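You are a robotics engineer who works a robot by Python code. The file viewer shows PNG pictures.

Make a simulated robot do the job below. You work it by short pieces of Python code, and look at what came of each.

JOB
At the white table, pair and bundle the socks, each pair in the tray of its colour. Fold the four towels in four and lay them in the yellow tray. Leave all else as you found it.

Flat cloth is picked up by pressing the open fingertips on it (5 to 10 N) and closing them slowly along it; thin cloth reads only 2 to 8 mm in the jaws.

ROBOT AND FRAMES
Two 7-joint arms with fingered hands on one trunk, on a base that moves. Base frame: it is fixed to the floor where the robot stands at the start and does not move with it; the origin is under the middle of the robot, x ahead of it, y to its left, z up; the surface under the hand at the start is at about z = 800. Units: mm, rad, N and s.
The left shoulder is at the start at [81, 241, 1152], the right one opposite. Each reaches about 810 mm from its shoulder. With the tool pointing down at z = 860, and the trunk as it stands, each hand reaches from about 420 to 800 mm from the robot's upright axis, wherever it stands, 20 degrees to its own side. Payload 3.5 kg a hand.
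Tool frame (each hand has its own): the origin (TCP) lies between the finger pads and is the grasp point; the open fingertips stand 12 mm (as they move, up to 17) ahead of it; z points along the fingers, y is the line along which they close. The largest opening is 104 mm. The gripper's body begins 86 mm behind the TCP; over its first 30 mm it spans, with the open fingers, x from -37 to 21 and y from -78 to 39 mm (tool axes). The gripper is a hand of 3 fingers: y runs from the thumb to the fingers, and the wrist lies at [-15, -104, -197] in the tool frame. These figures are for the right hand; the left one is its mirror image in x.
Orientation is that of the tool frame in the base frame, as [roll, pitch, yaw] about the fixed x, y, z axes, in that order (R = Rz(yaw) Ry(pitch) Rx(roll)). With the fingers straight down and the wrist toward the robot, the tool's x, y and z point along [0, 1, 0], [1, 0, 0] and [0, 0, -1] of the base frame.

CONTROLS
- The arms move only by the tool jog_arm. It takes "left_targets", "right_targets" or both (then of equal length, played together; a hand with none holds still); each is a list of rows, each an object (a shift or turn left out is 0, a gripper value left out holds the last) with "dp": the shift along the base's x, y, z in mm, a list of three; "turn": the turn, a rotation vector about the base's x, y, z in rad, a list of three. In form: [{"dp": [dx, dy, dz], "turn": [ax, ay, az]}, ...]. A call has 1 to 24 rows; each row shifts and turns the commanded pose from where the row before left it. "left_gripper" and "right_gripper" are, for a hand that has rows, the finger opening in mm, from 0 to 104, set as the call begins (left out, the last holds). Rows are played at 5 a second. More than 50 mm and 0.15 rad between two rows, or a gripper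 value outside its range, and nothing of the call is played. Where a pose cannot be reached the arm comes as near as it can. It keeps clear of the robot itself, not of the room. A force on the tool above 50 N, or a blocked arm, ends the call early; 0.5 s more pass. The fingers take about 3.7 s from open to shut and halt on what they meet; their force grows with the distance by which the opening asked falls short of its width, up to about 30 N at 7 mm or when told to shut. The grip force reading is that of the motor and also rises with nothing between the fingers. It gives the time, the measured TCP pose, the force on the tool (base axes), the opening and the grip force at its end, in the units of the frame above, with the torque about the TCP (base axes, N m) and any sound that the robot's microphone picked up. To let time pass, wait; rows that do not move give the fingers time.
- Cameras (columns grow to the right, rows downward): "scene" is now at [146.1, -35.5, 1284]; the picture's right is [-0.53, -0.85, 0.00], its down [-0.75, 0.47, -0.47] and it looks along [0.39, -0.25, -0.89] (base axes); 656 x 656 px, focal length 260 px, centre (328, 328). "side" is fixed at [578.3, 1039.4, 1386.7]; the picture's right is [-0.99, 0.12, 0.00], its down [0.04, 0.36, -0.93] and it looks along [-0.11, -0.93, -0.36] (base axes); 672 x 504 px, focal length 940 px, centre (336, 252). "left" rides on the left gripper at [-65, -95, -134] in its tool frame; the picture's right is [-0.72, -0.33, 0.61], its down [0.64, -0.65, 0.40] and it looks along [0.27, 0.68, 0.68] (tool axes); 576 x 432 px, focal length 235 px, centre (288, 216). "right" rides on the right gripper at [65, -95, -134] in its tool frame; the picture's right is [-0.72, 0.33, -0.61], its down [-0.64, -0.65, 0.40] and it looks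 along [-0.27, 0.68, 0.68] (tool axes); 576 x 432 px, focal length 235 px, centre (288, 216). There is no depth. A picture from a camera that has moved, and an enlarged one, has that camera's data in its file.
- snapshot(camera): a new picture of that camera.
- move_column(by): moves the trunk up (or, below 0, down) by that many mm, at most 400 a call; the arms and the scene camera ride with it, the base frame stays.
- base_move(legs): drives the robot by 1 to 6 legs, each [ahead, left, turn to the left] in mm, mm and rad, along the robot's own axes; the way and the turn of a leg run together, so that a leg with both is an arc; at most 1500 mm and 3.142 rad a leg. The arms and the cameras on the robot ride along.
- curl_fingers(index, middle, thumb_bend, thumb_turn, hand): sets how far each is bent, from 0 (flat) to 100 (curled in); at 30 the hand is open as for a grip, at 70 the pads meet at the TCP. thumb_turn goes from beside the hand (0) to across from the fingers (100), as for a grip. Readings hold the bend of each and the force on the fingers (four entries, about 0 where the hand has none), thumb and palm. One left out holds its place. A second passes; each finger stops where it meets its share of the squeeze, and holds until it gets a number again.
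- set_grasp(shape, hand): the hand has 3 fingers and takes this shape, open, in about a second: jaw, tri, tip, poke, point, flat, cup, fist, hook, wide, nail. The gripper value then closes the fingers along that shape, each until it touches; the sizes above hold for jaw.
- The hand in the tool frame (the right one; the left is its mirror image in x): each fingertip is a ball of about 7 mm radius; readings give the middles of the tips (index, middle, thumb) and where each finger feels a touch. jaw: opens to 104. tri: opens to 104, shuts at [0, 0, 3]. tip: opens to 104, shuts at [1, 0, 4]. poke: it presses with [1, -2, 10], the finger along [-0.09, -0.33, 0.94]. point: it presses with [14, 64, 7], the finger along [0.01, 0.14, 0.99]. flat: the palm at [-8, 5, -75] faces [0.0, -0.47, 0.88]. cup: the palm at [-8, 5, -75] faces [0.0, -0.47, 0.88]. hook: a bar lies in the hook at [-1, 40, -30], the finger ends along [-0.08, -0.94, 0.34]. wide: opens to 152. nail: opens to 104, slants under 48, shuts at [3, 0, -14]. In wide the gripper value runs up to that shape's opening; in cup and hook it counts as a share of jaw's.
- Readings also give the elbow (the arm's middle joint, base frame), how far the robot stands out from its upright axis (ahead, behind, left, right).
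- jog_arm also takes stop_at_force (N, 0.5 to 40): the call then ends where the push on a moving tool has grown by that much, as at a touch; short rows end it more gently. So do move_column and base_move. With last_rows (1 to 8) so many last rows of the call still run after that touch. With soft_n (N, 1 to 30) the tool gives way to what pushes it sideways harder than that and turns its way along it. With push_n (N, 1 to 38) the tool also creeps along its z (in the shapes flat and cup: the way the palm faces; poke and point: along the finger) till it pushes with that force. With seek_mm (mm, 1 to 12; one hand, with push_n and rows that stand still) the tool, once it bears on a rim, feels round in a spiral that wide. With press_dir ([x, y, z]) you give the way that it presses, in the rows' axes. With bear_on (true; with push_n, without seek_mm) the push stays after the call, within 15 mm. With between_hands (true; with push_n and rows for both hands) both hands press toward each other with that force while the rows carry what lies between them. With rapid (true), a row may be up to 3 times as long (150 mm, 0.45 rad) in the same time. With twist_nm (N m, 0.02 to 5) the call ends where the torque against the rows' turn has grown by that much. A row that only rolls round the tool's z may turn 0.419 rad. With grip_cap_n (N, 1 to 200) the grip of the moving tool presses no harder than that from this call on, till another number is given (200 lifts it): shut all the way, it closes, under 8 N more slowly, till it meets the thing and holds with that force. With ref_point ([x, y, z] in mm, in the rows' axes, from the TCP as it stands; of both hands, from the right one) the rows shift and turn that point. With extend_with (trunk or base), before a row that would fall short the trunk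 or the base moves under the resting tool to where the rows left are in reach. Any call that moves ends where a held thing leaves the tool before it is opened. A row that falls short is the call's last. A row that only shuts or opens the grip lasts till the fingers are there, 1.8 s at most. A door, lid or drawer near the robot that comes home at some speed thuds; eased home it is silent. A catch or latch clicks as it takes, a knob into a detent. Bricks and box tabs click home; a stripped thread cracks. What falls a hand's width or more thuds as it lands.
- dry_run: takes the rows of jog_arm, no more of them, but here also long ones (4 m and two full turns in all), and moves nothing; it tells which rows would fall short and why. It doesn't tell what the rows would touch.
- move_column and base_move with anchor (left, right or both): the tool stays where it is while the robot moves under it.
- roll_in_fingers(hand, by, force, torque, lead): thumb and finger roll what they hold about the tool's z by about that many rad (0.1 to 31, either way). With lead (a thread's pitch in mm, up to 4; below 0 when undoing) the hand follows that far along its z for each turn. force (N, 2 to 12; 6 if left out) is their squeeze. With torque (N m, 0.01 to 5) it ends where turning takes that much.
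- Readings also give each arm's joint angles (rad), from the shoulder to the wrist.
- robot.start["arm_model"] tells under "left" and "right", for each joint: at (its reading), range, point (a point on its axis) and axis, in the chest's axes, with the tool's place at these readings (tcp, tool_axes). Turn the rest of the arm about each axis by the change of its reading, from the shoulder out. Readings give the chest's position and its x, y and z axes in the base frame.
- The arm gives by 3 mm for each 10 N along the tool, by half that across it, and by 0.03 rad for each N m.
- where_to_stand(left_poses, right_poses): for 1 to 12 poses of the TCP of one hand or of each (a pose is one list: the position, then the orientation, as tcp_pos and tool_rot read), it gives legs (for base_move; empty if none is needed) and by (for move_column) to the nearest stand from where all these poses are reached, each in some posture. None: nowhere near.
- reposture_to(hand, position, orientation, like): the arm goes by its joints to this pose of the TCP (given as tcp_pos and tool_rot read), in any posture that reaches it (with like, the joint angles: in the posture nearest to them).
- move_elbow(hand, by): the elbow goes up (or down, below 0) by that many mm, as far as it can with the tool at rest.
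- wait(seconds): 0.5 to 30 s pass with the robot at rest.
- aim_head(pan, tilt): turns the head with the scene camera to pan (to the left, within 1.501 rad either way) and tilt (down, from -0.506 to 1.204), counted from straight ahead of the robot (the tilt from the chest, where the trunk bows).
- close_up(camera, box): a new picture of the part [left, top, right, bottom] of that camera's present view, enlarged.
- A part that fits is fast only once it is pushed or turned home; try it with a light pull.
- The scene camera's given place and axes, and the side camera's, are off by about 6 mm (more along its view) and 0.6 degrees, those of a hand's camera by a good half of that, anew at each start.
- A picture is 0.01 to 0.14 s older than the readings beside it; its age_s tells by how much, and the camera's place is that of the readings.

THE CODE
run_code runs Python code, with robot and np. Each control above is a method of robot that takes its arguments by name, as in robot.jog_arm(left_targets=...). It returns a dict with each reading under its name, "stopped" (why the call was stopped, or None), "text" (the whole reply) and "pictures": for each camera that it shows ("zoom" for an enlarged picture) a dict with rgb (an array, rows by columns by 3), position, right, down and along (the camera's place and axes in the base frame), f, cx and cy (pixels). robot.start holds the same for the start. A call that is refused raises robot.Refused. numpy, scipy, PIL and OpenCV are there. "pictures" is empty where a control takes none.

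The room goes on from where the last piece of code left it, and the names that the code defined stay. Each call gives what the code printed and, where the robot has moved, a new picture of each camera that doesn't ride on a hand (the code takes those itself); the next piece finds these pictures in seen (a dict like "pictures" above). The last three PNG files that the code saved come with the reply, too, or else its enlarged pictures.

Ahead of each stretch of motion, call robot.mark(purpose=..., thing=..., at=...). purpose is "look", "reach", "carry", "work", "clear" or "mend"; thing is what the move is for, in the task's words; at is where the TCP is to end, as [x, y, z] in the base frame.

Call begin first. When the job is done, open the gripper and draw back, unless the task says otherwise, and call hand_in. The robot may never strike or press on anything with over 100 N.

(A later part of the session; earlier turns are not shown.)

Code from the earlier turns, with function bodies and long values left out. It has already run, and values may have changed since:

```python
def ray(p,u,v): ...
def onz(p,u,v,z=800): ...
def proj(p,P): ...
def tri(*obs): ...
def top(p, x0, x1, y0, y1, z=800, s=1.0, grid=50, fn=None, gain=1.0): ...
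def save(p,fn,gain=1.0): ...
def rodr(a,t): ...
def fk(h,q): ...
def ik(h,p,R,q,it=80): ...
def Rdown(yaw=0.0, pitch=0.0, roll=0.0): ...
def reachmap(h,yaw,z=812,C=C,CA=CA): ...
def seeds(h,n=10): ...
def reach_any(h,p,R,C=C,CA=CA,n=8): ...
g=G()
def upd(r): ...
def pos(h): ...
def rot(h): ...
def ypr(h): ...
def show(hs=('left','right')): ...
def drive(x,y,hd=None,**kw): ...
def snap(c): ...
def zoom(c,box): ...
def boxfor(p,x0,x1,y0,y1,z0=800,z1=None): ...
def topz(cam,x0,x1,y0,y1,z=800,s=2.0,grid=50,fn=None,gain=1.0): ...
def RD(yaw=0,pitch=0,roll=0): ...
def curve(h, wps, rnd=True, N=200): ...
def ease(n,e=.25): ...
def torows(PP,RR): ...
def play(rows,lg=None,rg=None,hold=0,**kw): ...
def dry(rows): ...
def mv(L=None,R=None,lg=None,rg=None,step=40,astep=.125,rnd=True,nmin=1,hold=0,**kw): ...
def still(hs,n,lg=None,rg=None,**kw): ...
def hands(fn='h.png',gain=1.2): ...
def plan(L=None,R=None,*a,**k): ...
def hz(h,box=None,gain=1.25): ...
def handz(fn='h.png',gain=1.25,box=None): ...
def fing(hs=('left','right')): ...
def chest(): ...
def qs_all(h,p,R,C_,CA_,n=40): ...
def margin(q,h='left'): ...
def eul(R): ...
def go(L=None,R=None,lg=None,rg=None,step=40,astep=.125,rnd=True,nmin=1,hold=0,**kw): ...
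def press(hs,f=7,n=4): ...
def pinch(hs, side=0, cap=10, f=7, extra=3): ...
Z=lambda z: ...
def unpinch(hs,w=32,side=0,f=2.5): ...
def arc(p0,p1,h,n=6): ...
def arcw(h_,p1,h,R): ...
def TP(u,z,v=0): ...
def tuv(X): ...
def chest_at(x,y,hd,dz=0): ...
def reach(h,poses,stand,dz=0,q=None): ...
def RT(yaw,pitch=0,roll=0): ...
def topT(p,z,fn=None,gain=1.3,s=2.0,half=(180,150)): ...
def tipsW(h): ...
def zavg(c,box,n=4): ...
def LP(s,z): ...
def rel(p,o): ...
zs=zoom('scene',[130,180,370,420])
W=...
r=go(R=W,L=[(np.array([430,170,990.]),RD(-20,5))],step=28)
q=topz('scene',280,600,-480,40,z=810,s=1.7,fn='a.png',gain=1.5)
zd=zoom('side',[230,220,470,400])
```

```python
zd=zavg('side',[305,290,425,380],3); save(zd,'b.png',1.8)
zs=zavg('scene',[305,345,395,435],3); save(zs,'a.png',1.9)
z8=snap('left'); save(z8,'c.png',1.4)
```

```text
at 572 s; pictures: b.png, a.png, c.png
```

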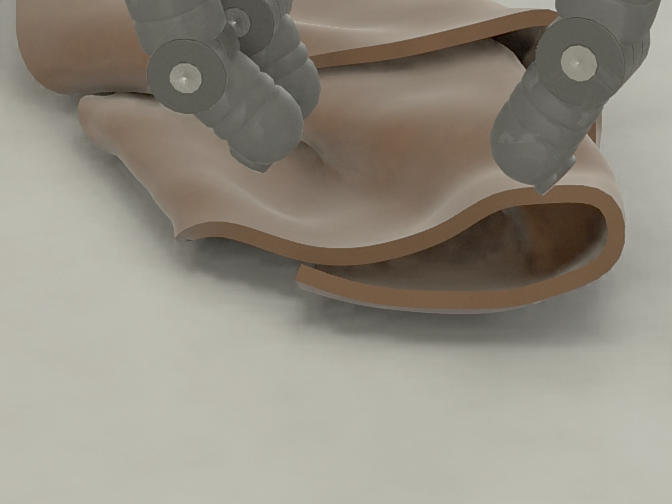

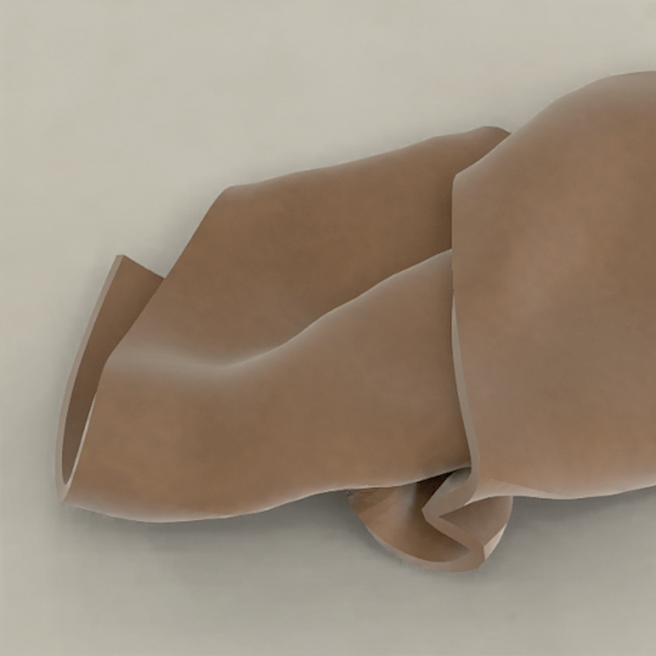

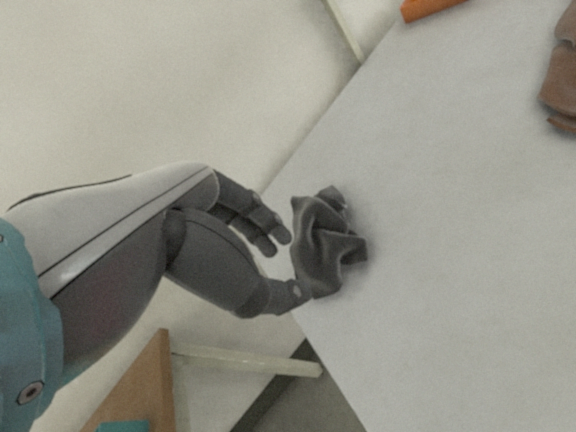

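```python
G=np.array([404,-168,0.])
robot.mark(purpose='reach',thing='brown towel',at=(G+[0,0,817]).tolist())
r=go(L=[(np.array([410,-60,930.]),RD(-5,3)),(G+[0,0,858],RD(5,0))],lg=34,step=36)
show(['left']); print(np.round(tipsW('left')))
z8=zavg('left',[190,170,490,395],2); save(z8,'a.png',1.6)
top(z8,320,470,-250,-80,z=812,s=4,fn='b.png',gain=1.5,grid=20)
```

```text
left [ 403.5 -167.9  857.9] ypr [ 4.8 -0.4  0.3] w 34.5 gf 0.2 F [0.4, 0.8, 0.7] q [ 1.69  0.05 -1.85  1.81  0.86 -1.56  1.99] el [341.0, 104.0, 1131.1]
base [-52.8, -104.5, -0.048] chest [9.0, -108.2, 1157.4] t 574.9
[[ 428. -172.  854.]
 [ 427. -154.  855.]
 [ 378. -170.  855.]]
at 575 s; pictures: scene, side, a.png, b.png
```

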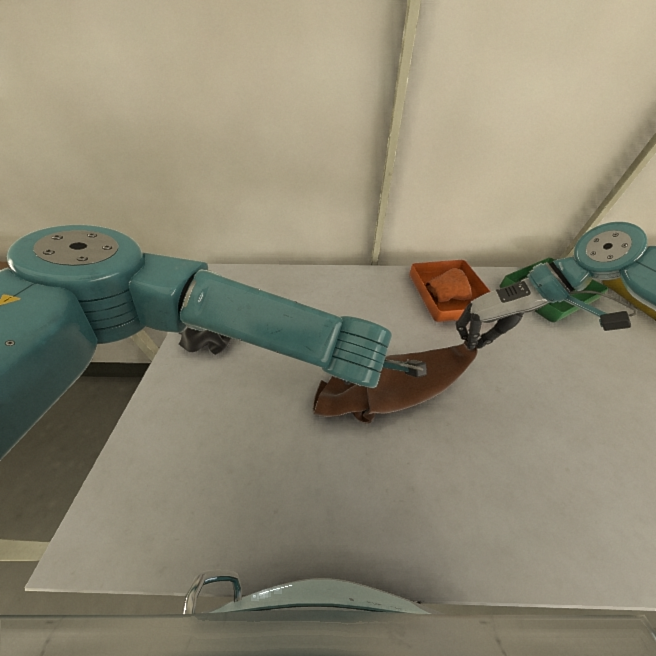

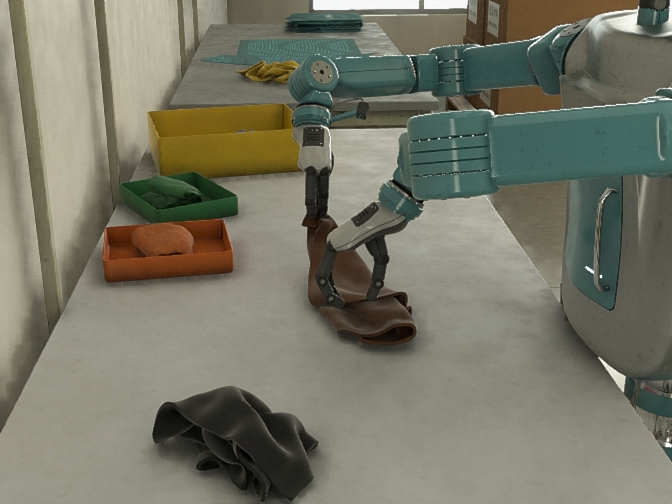

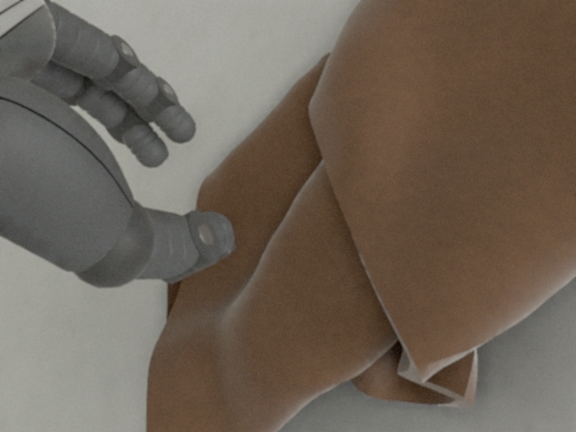

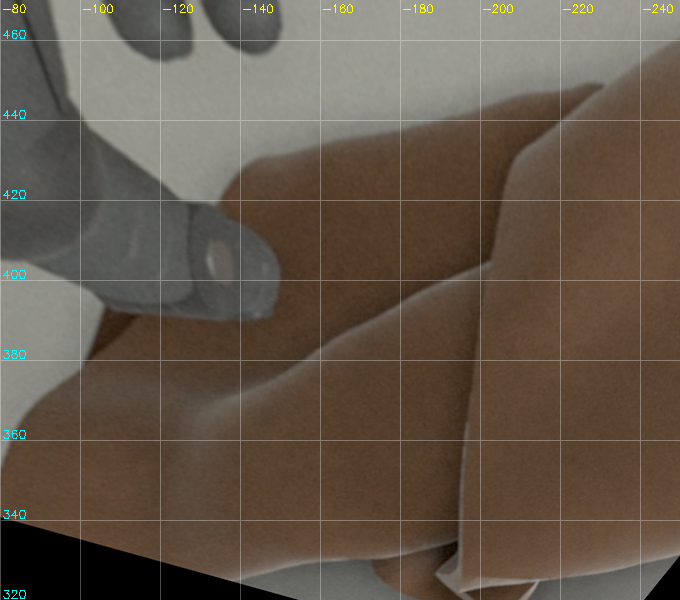

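```python
r=go(L=[(np.array([405,-160,822.]),RD(10,0))],step=14)
press(['left'],6); pinch(['left'],side=-1,cap=10,f=6); fing(['left']); show(['left'])
robot.mark(purpose='work',thing='brown towel',at=[440,-20,1130])
WL=[(np.array([402,-140,900.]),None),(np.array([420,-70,1010.]),RD(5,10)),(np.array([440,-25,1130.]),RD(0,20))]
WR=[(np.array([427,-395,960.]),None),(np.array([432,-335,1040.]),RD(85,0)),(np.array([440,-300,1130.]),RD(90,0))]
r=go(L=WL,R=WR,step=24); print(r['stopped']); fing(); show()
upd(robot.wait(seconds=0.5))
zs=zoom('scene',[170,120,500,450]); save(zs,'a.png',1.7)
zd=zoom('side',[200,60,520,340]); save(zd,'b.png',1.5); hands('c.png',1.4)
```

```text
left gap 16.6 [[-5.8, 5.7, 4.8], [11.3, 4.6, 5.1], [0.5, -11.5, 3.6]] bend [66.0, 70.0, 70.0, 100.0] ff [0.0, 0.0, 0.0, 0.0, 0.0, 0.0] gf 10.3 w 0.0
left [ 389.5 -163.4  816. ] ypr [10.1  0.  -0.3] w 0.0 gf 10.3 F [1.1, -0.4, 6.3] q [ 1.6   0.01 -1.91  1.78  0.78 -1.6   2.13] el [336.0, 95.0, 1101.0]
base [-52.8, -104.5, -0.048] chest [8.5, -108.1, 1157.9] t 580.9
None
left gap 16.6 [[-5.8, 5.7, 4.8], [11.3, 4.6, 5.1], [0.5, -11.5, 3.6]] bend [66.0, 70.0, 70.0, 100.0] ff [0.1, 0.0, 0.0, 0.1, 0.1, 0.0] gf 9.7 w 0.0
right gap 15.8 [[5.9, 5.0, 5.0], [-11.3, 2.7, 2.6], [0.8, -11.9, 5.4]] bend [67.0, 71.0, 70.0, 100.0] ff [0.0, 0.0, 0.0, 0.0, 0.0, 0.1] gf 9.8 w 0.0
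left [ 440.1  -24.1 1127.5] ypr [ 0.2 19.8  0. ] w 0.0 gf 9.7 F [0.3, 0.0, -0.4] q [ 2.16  0.61 -1.53  2.26  1.03 -1.68  1.65] el [285.0, 270.0, 1266.0]
right [ 439.7 -299.8 1129.8] ypr [89.9  0.   0.1] w 0.0 gf 9.8 F [0.2, 0.7, -0.8] q [ 1.76  0.69 -1.02  1.44  2.   -1.67 -0.71] el [256.0, -534.0, 1179.0]
base [-52.8, -104.5, -0.048] chest [7.6, -107.8, 1161.2] t 584.8
at 586 s; pictures: scene, side, a.png, b.png, c.png
```

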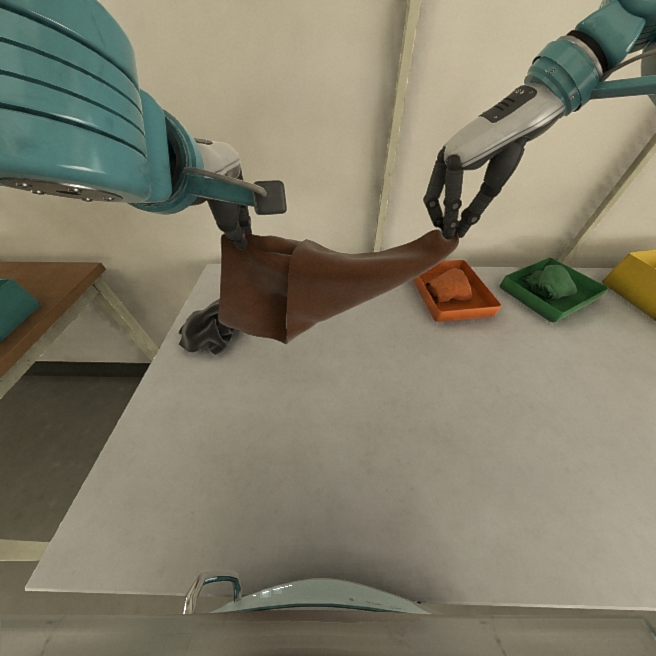

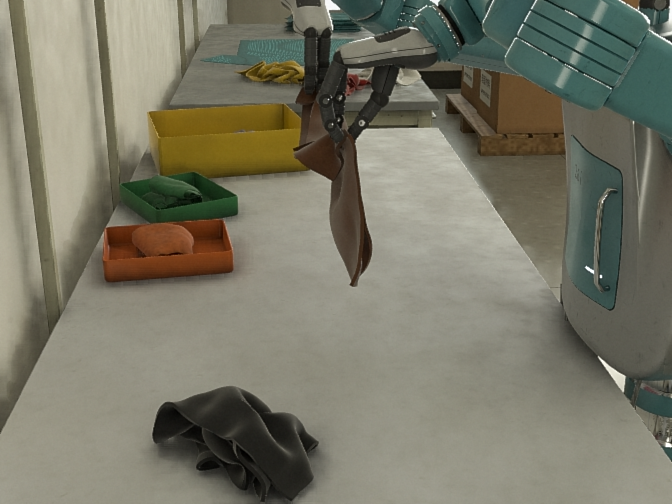

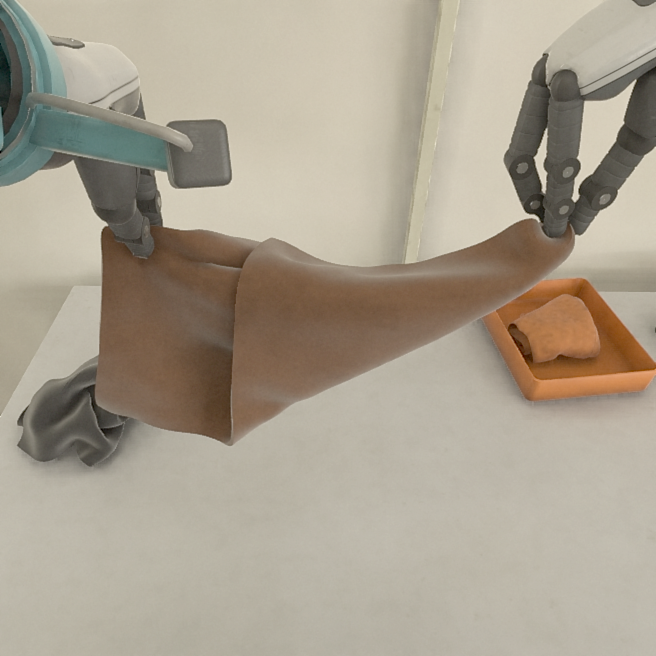

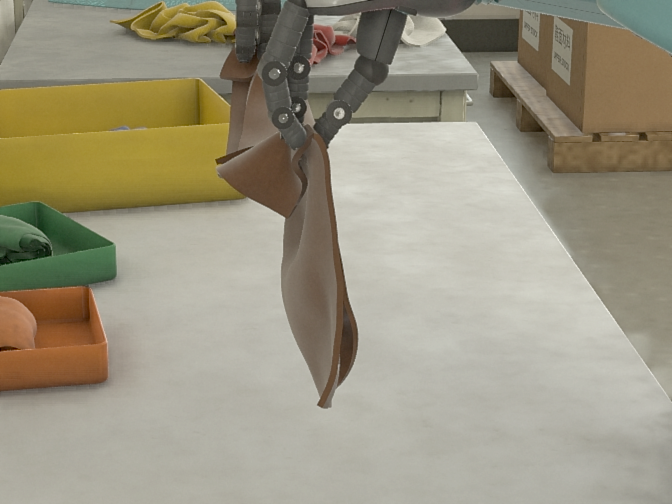

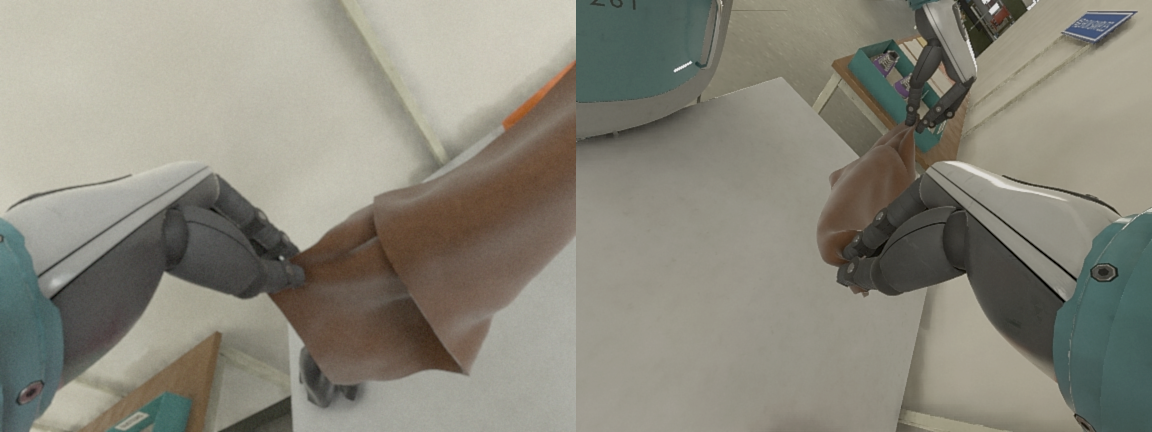

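```python
robot.mark(purpose='work',thing='brown towel',at=[460,-95,1335])
WL=[(np.array([450,-40,1230.]),RD(0,28)),(np.array([460,-105,1335.]),RD(0,38))]
WR=[(np.array([440,-285,1100.]),None),(np.array([440,-235,1090.]),RD(85,0,-15))]
r=go(L=WL,R=WR,step=34); print(r['stopped']); fing(); show()
zs=zoom('scene',[170,40,560,430]); save(zs,'a.png',1.7)
zd=zoom('side',[160,0,560,350]); save(zd,'b.png',1.5)
```

```text
None
left gap 17.1 [[-6.2, 5.0, 5.3], [11.2, 5.2, 4.1], [-0.1, -12.0, 3.6]] bend [67.0, 70.0, 70.0, 100.0] ff [0.0, 0.1, 0.1, 0.0, 0.0, 0.1] gf 10.1 w 0.0
right gap 15.8 [[5.9, 5.0, 5.0], [-11.3, 2.7, 2.6], [0.8, -11.9, 5.4]] bend [67.0, 71.0, 70.0, 100.0] ff [0.1, 0.1, 0.1, 0.1, 0.0, 0.0] gf 9.5 w 0.0
left [ 460.3 -105.5 1334.4] ypr [-0.2 38.2  0.2] w 0.0 gf 10.1 F [1.3, 0.2, -2.6] q [ 2.49  0.3  -1.43  1.78  1.03 -1.68  1.43] el [257.0, 182.0, 1360.0]
right [ 440.4 -235.1 1090.3] ypr [ 84.9  -0.1 -14.9] w 0.0 gf 9.5 F [0.2, 1.1, 0.8] q [ 1.71  0.73 -1.09  1.83  1.72 -1.34 -0.49] el [252.0, -541.0, 1161.0]
base [-52.8, -104.5, -0.048] chest [8.8, -108.1, 1158.1] t 588.4
at 590 s; pictures: scene, side, a.png, b.png
```

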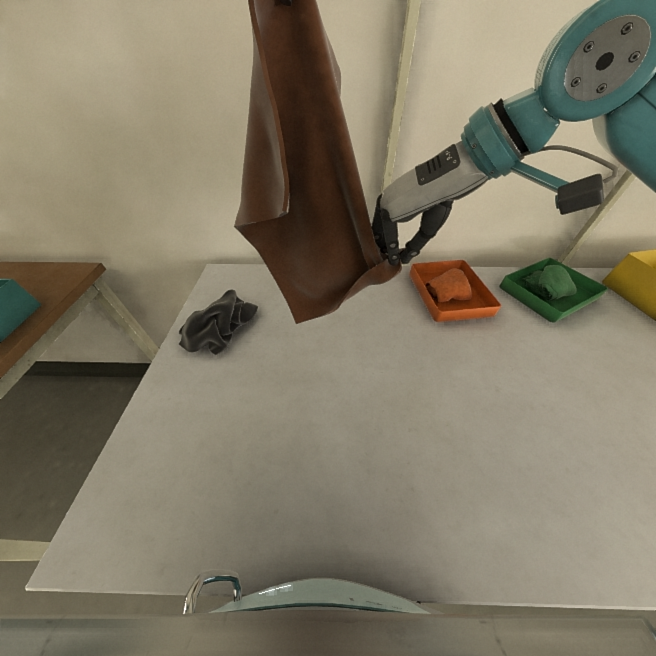

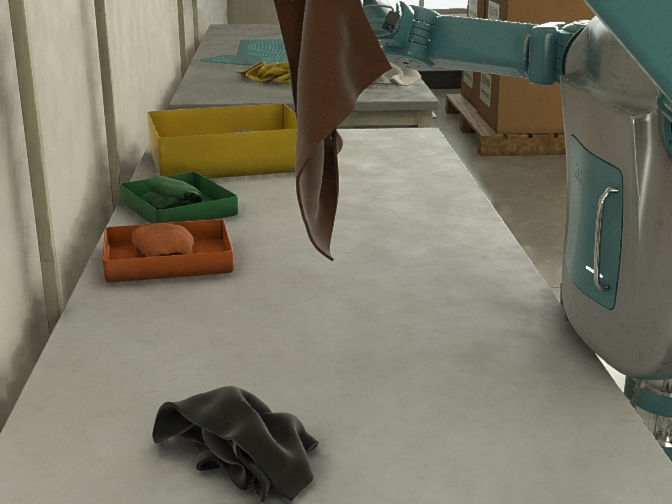

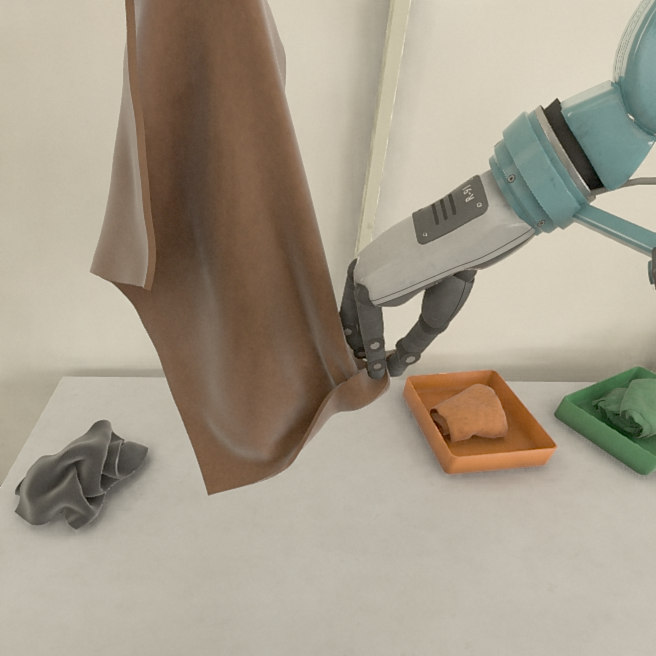

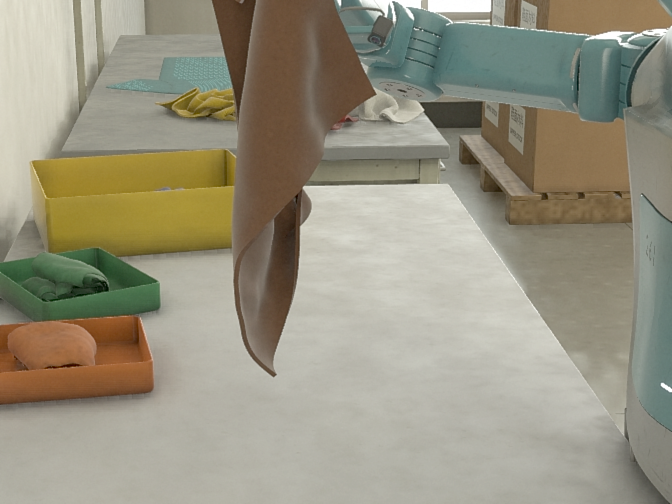

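```python
robot.mark(purpose='work',thing='brown towel',at=[620,-35,1085])
WL=[(np.array([530,-45,1220.]),RD(0,28)),(np.array([622,-32,1085.]),RD(-3,20))]
WR=[(np.array([520,-280,1088.]),None),(np.array([608,-315,1085.]),RD(85,0,-22))]
r=go(L=WL,R=WR,step=30); print(r['stopped']); fing(); show()
upd(robot.wait(seconds=0.5))
zs=zoom('scene',[220,130,480,390]); save(zs,'a.png',1.7)
zd=zoom('side',[80,80,400,340]); save(zd,'b.png',1.5); hands('c.png',1.4)
```

```text
None
left gap 15.3 [[-5.2, 3.4, 5.1], [11.1, 3.3, 4.2], [-0.1, -12.0, 3.6]] bend [68.0, 71.0, 70.0, 100.0] ff [0.1, 0.0, 0.1, 0.0, 0.0, 0.0] gf 9.7 w 0.0
right gap 15.8 [[5.9, 5.0, 5.0], [-11.3, 2.7, 2.6], [0.8, -11.9, 5.4]] bend [67.0, 71.0, 70.0, 100.0] ff [0.0, 0.0, 0.1, 0.1, 0.0, 0.0] gf 9.4 w 0.0
left [ 621.4  -31.9 1084.7] ypr [-2.8 20.3  0. ] w 0.0 gf 9.7 F [0.5, 0.2, 0.3] q [ 1.99  0.48 -1.66  1.6   0.85 -1.19  1.28] el [317.0, 234.0, 1221.0]
right [ 608.1 -315.  1084.7] ypr [ 85.3   0.  -21.8] w 0.0 gf 9.4 F [0.1, 0.7, -1.1] q [ 1.74  0.49 -1.06  0.97  1.7  -1.39 -1.2 ] el [290.0, -482.0, 1169.0]
base [-52.8, -104.5, -0.048] chest [9.0, -108.1, 1157.1] t 593.4
at 596 s; pictures: scene, side, a.png, b.png, c.png
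```

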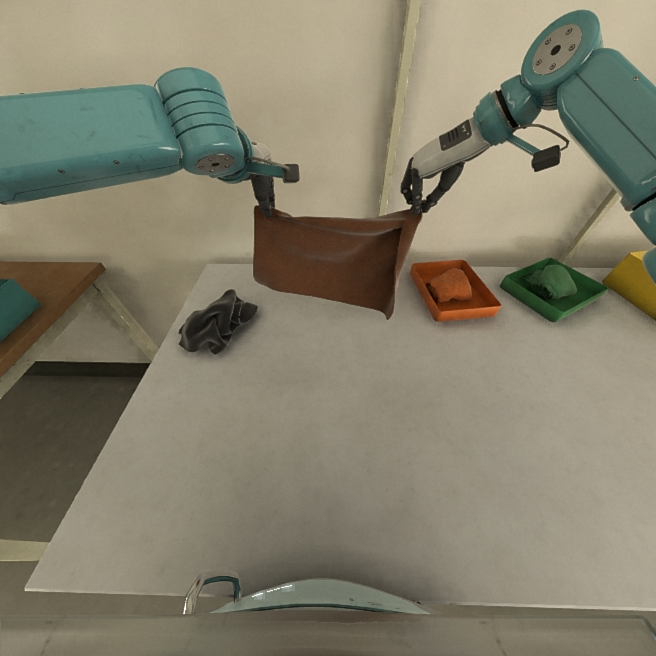

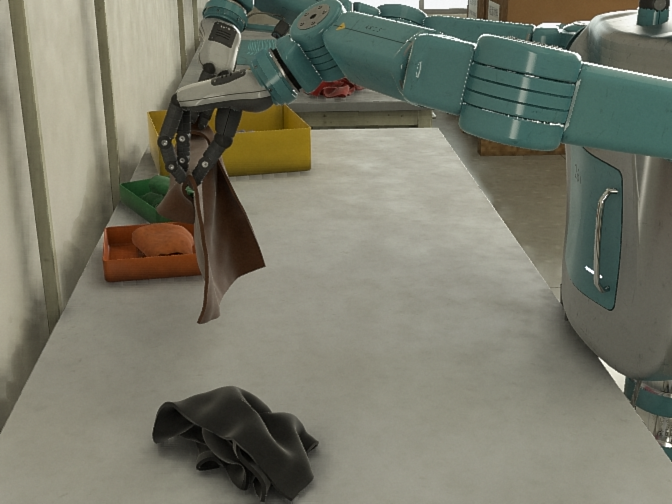

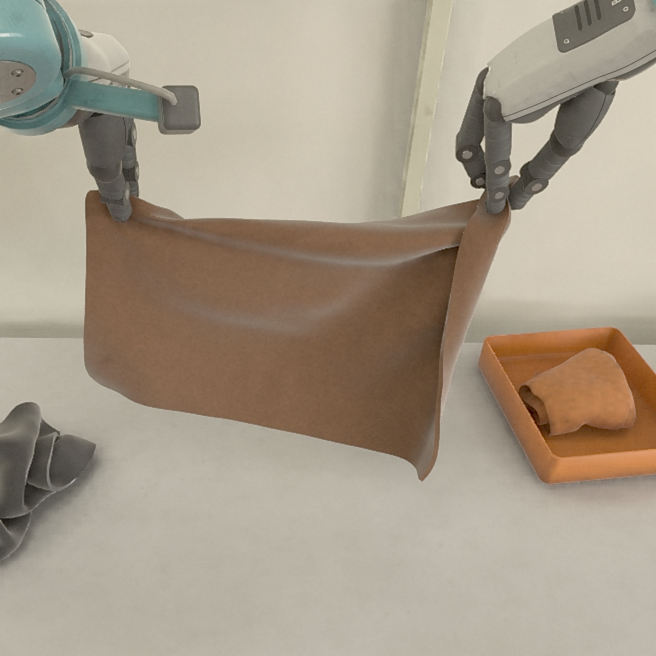

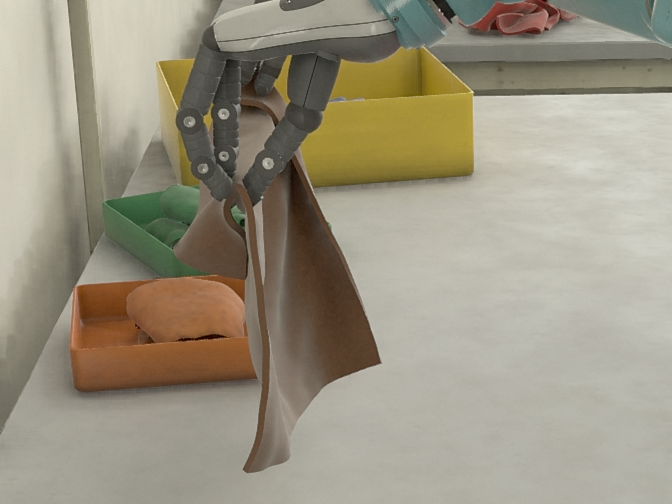

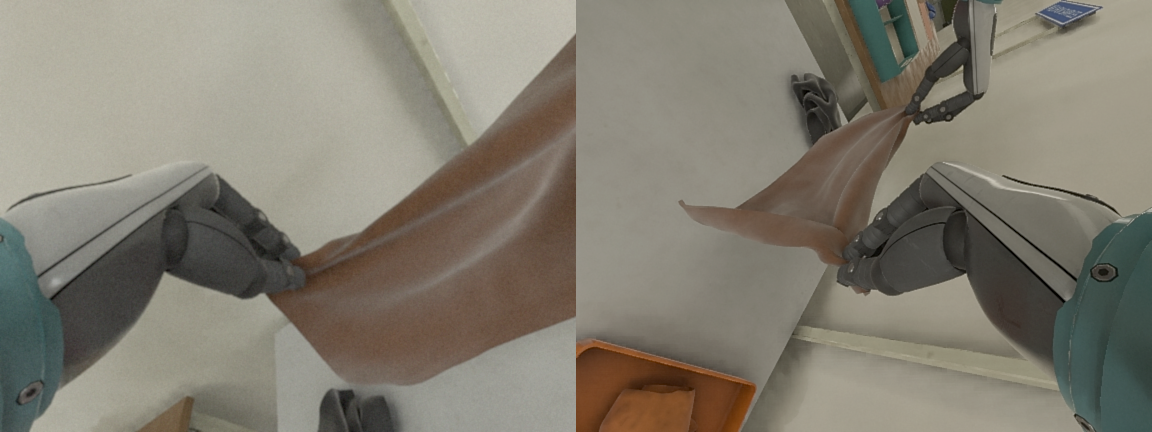

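```python
for nm,a,b in [('C',(423,480),(380,362)),('D',(85,368),(248,472))]:
    X,e=tri((zs,*a),(zd,*b)); print(nm,X.round(),e)
X,e=tri((g.hr,680-576,202),(zd,380,362)); print(X.round(),e)
```

```text
C [ 528. -271.  861.] [1.6, 1.6]
D [623.  40. 922.] [2.5, 2.5]
[ 531. -275.  861.] [1.8, 1.8]
at 596 s; pictures: none, as the robot has not moved
```

```python
robot.mark(purpose='work',thing='brown towel',at=[610,-335,1055])
WL=[(np.array([640,-52,1020.]),RD(-5,20))]
WR=[(np.array([605,-332,1058.]),RD(98,0,-58))]
r=go(L=WL,R=WR,step=20); print(r['stopped']); fing(); show()
upd(robot.wait(seconds=0.5))
zs=zoom('scene',[220,130,480,390]); save(zs,'a.png',1.7)
zd=zoom('side',[80,120,400,380]); save(zd,'b.png',1.5)
```

```text
None
left gap 15.3 [[-5.2, 3.4, 5.1], [11.1, 3.3, 4.2], [-0.1, -12.0, 3.6]] bend [68.0, 71.0, 70.0, 100.0] ff [0.0, 0.1, 0.0, 0.0, 0.0, 0.1] gf 9.9 w 0.0
right gap 15.8 [[5.9, 5.0, 5.0], [-11.3, 2.7, 2.6], [0.8, -11.9, 5.4]] bend [67.0, 71.0, 70.0, 100.0] ff [0.0, 0.0, 0.0, 0.0, 0.1, 0.1] gf 10.2 w 0.0
left [ 640.1  -52.2 1020. ] ypr [-4.9 20.1 -0.1] w 0.0 gf 9.9 F [0.6, 0.6, 0.2] q [ 1.87  0.42 -1.71  1.5   0.74 -1.08  1.33] el [329.0, 215.0, 1188.0]
right [ 604.9 -332.2 1058.3] ypr [ 97.9   0.  -58.1] w 0.0 gf 10.2 F [0.6, 1.9, -3.0] q [ 1.36  0.83 -0.92  1.54  1.7  -0.85 -1.64] el [219.0, -566.0, 1088.0]
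base [-52.8, -104.5, -0.048] chest [9.1, -108.1, 1157.1] t 598.4
at 600 s; pictures: scene, side, a.png, b.png
```

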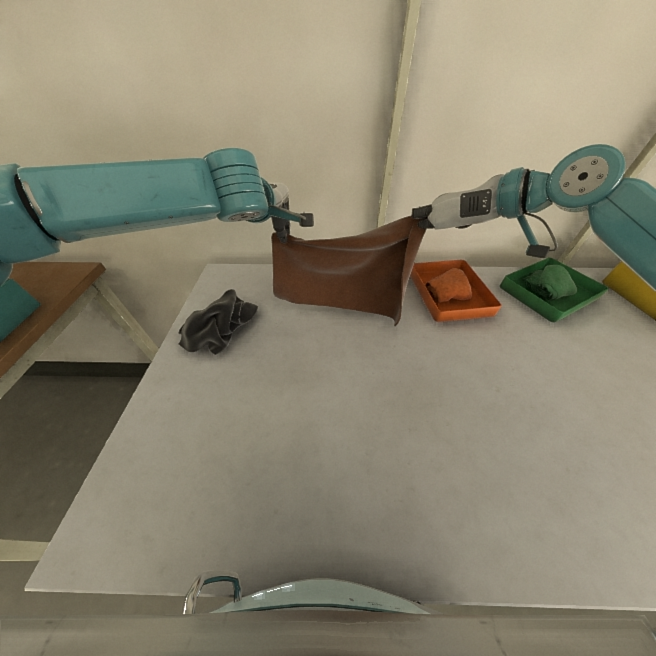

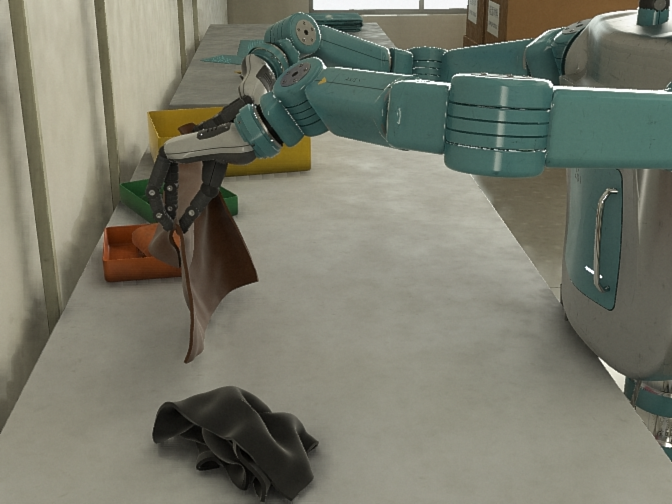

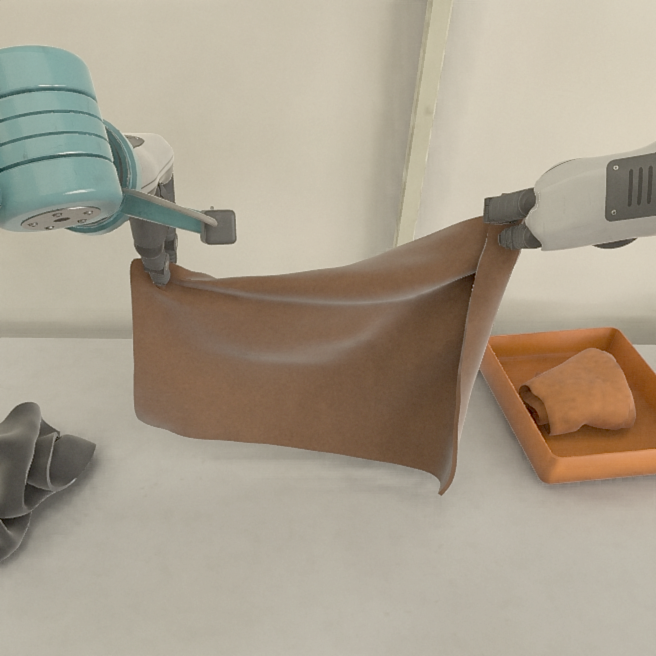

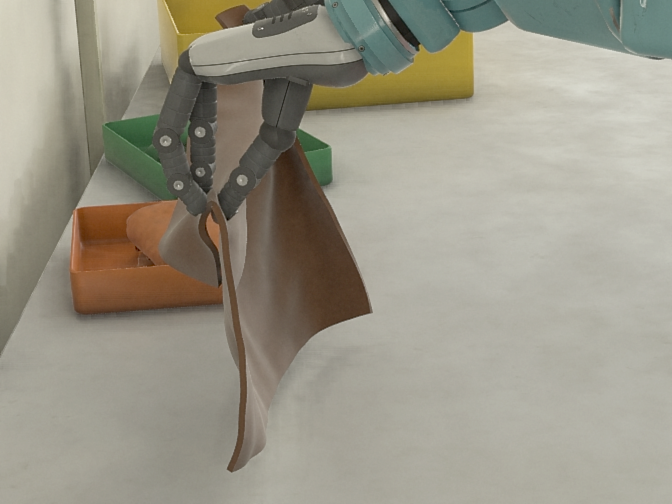

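```python
WR=[(np.array([592,-352,1030.]),None),(np.array([565,-305,1008.]),RD(98,0,-52)),(np.array([505,-255,975.]),RD(95,0,-45))]
WL=[(np.array([627,-72,998.]),None),(np.array([600,-25,972.]),None),(np.array([545,25,935.]),RD(-5,22))]
robot.mark(purpose='work',thing='brown towel',at=WL[-1][0].tolist())
r=go(L=WL,R=WR,step=18); print(r['stopped']); fing()
zs=zoom('scene',[220,180,450,410]); save(zs,'a.png',1.7)
zd=zoom('side',[120,160,440,400]); save(zd,'b.png',1.5); hands('c.png',1.4)
```

```text
None
left gap 16.3 [[-6.3, 5.3, 5.7], [11.1, 3.3, 4.2], [-0.1, -12.0, 3.6]] bend [68.0, 71.0, 70.0, 100.0] ff [0.0, 0.0, 0.1, 0.0, 0.0, 0.0] gf 9.5 w 0.0
right gap 15.8 [[5.9, 5.0, 5.0], [-11.3, 2.7, 2.6], [0.8, -11.9, 5.4]] bend [67.0, 71.0, 70.0, 100.0] ff [0.1, 0.0, 0.1, 0.0, 0.1, 0.1] gf 10.0 w 0.0
at 603 s; pictures: scene, side, a.png, b.png, c.png
```

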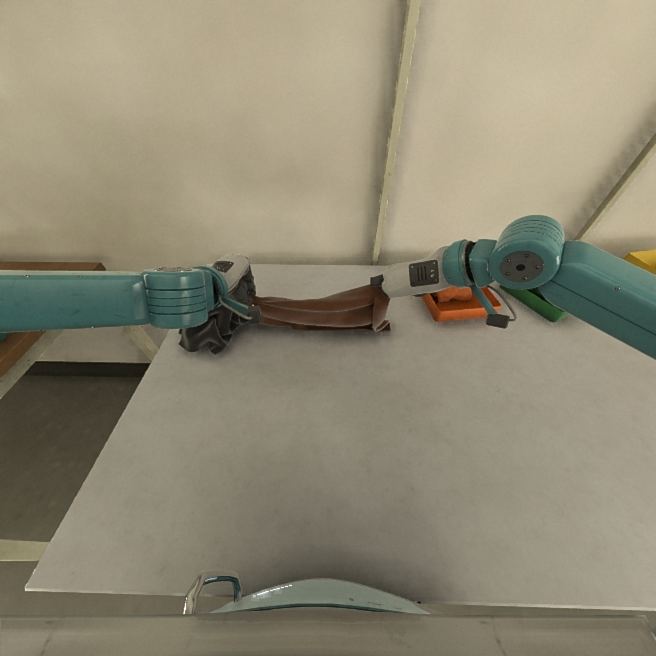

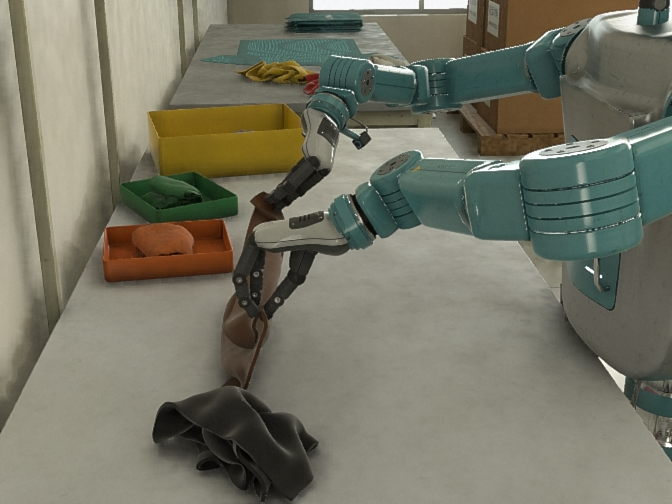

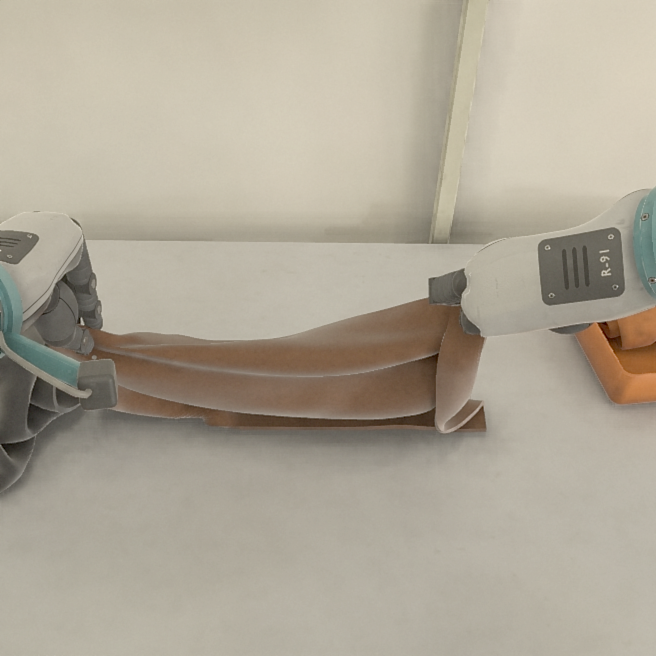

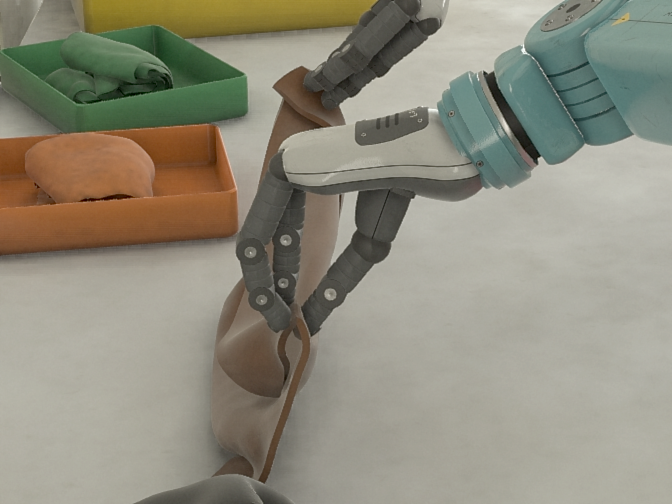

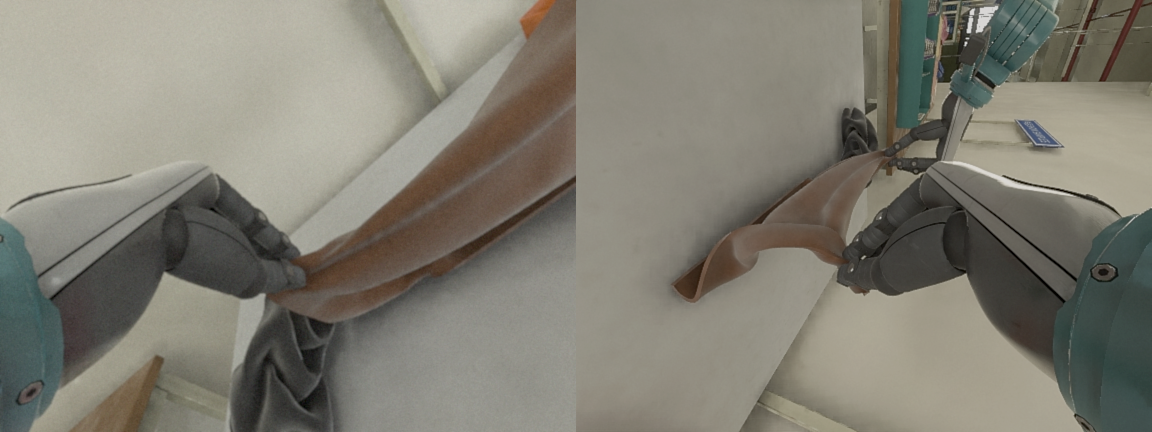

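```python
WR=[(np.array([480,-250,1012.]),None),(np.array([440,-245,1008.]),RD(95,0,-35))]
WL=[(np.array([520,30,968.]),None),(np.array([480,35,962.]),RD(-5,22))]
robot.mark(purpose='work',thing='brown towel',at=WL[-1][0].tolist())
r=go(L=WL,R=WR,step=18); print(r['stopped']); fing(); show()
zs=zoom('scene',[200,180,450,430]); save(zs,'a.png',1.7)
zd=zoom('side',[160,160,480,400]); save(zd,'b.png',1.5); hands('c.png',1.4)
```

```text
None
left gap 16.3 [[-6.3, 5.3, 5.7], [11.1, 3.3, 4.2], [-0.1, -12.0, 3.6]] bend [68.0, 71.0, 70.0, 100.0] ff [0.0, 0.0, 0.1, 0.0, 0.0, 0.1] gf 9.6 w 0.0
right gap 15.8 [[5.9, 5.0, 5.0], [-11.3, 2.7, 2.6], [0.8, -11.9, 5.4]] bend [67.0, 71.0, 70.0, 100.0] ff [0.0, 0.0, 0.0, 0.0, 0.0, 0.0] gf 10.0 w 0.0
left [479.3  36.1 961.8] ypr [-4.8 22.   0.3] w 0.0 gf 9.6 F [0.9, 0.5, 0.2] q [ 1.78  0.88 -1.81  2.33  0.4  -1.36  1.64] el [263.0, 336.0, 1156.0]
right [ 440.  -245.5 1008.5] ypr [ 95.    0.  -35.2] w 0.0 gf 10.0 F [0.4, 1.3, -1.6] q [ 1.37  0.92 -1.04  2.13  1.42 -1.03 -0.76] el [202.0, -582.0, 1094.0]
base [-52.8, -104.5, -0.048] chest [9.0, -108.1, 1157.2] t 604.9
at 605 s; pictures: scene, side, a.png, b.png, c.png
```

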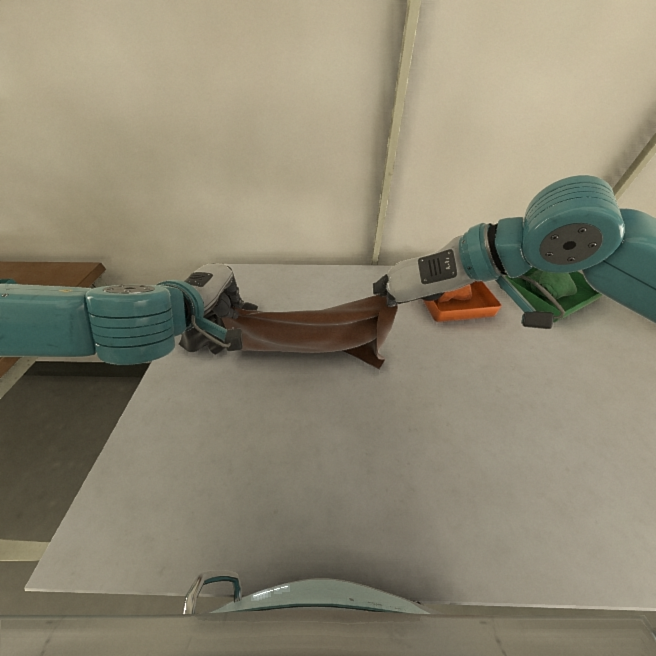

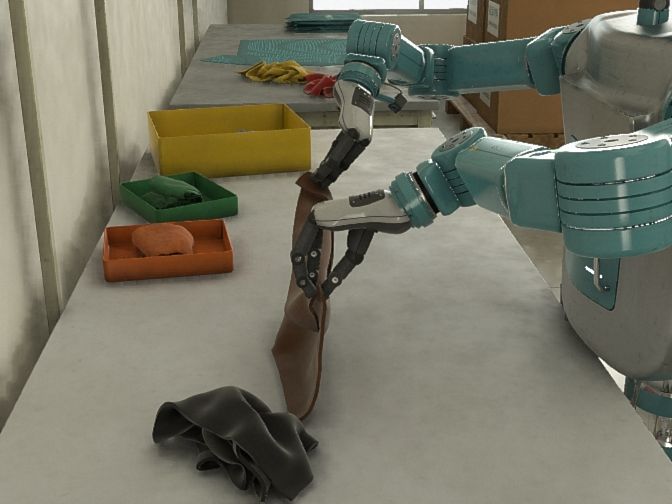

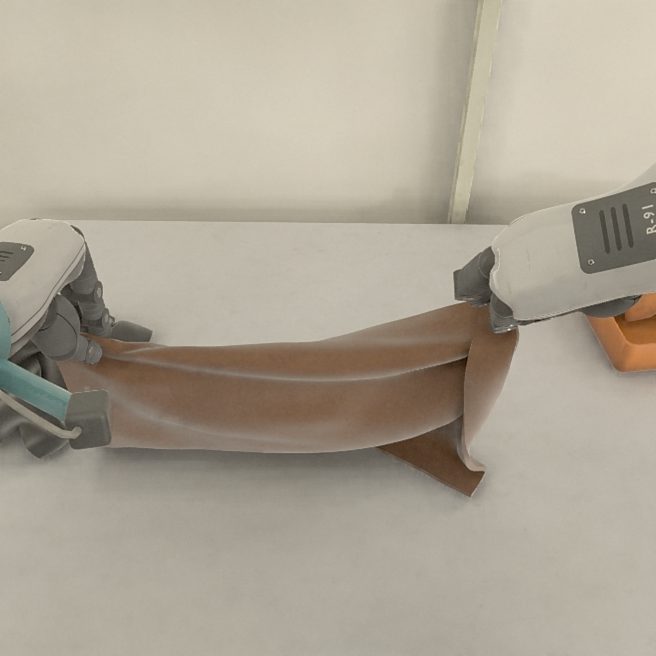

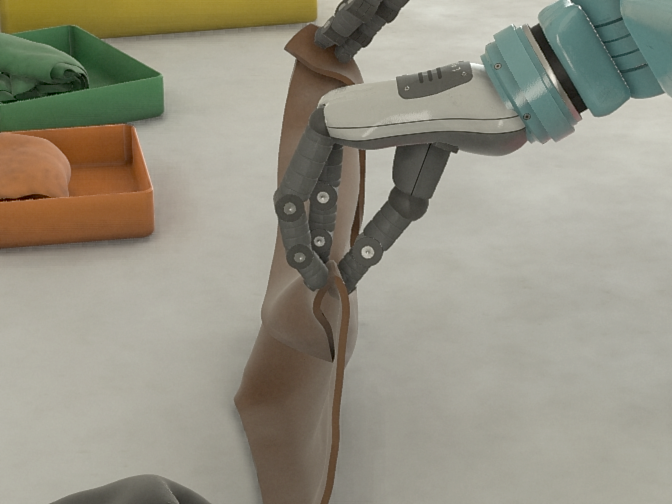

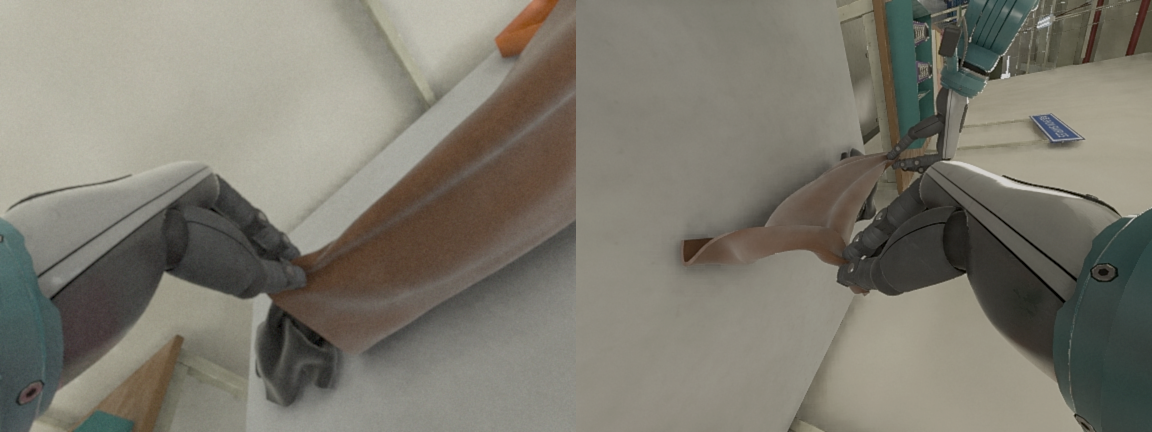

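```python
robot.mark(purpose='work',thing='brown towel',at=[10,-60,1000])
r=go(L=[(np.array([455,30,1000.]),RD(-3,12))],R=[(np.array([460,-250,1052.]),RD(92,0,-30))],step=20)
r=drive(-505,-195,-0.058); print(r['stopped']); show()
pl,pr_=pos('left'),pos('right')
robot.mark(purpose='work',thing='brown towel',at=[pl[0],pl[1],900])
r=go(L=[(np.array([pl[0]-5,pl[1],900.]),RD(-3,10))],R=[(np.array([pr_[0]+10,pr_[1],945.]),RD(90,0,-20))],step=24); print(r['stopped']); show(); fing()
zs=zoom('scene',[200,220,450,470]); save(zs,'a.png',1.7)
```

```text
None
left [   2.   -64.6 1000.2] ypr [-3.4 12.2 -0.1] w 0.0 gf 9.7 F [0.8, 0.7, 0.2] q [ 1.94  0.84 -1.72  2.32  0.8  -1.43  1.57] el [-183.0, 235.0, 1193.0]
right [   4.4 -343.5 1051.8] ypr [ 91.5  -0.4 -30. ] w 0.0 gf 9.9 F [0.3, 1.6, -1.3] q [ 1.51  0.82 -1.01  1.98  1.54 -1.19 -0.72] el [-229.0, -656.0, 1117.0]
base [-506.1, -195.0, -0.053] chest [-445.2, -198.5, 1157.2] t 609.6
None
left [ -3.7 -64.6 899.6] ypr [-3.2 10.   0. ] w 0.0 gf 10.4 F [0.4, 0.0, 0.5] q [ 1.72  0.81 -1.85  2.28  0.52 -1.36  1.67] el [-175.0, 228.0, 1141.0]
right [  14.4 -344.   944.5] ypr [ 90.   -0.  -20.1] w 0.0 gf 10.1 F [-0.1, 0.7, -0.9] q [ 1.34  0.78 -1.09  1.83  1.51 -1.12 -0.81] el [-230.0, -644.0, 1074.0]
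base [-506.5, -195.1, -0.053] chest [-445.4, -198.7, 1157.2] t 611.6
left gap 16.7 [[-4.8, 4.3, 4.8], [11.1, 3.3, 4.2], [-0.5, -12.9, 4.2]] bend [68.0, 71.0, 70.0, 100.0] ff [0.0, 0.0, 0.0, 0.0, 0.0, 0.0] gf 10.4 w 0.0
right gap 15.8 [[5.9, 5.0, 5.0], [-11.3, 2.7, 2.6], [0.8, -11.9, 5.4]] bend [67.0, 71.0, 70.0, 100.0] ff [0.0, 0.0, 0.0, 0.0, 0.1, 0.0] gf 10.1 w 0.0
at 612 s; pictures: scene, side, a.png
```

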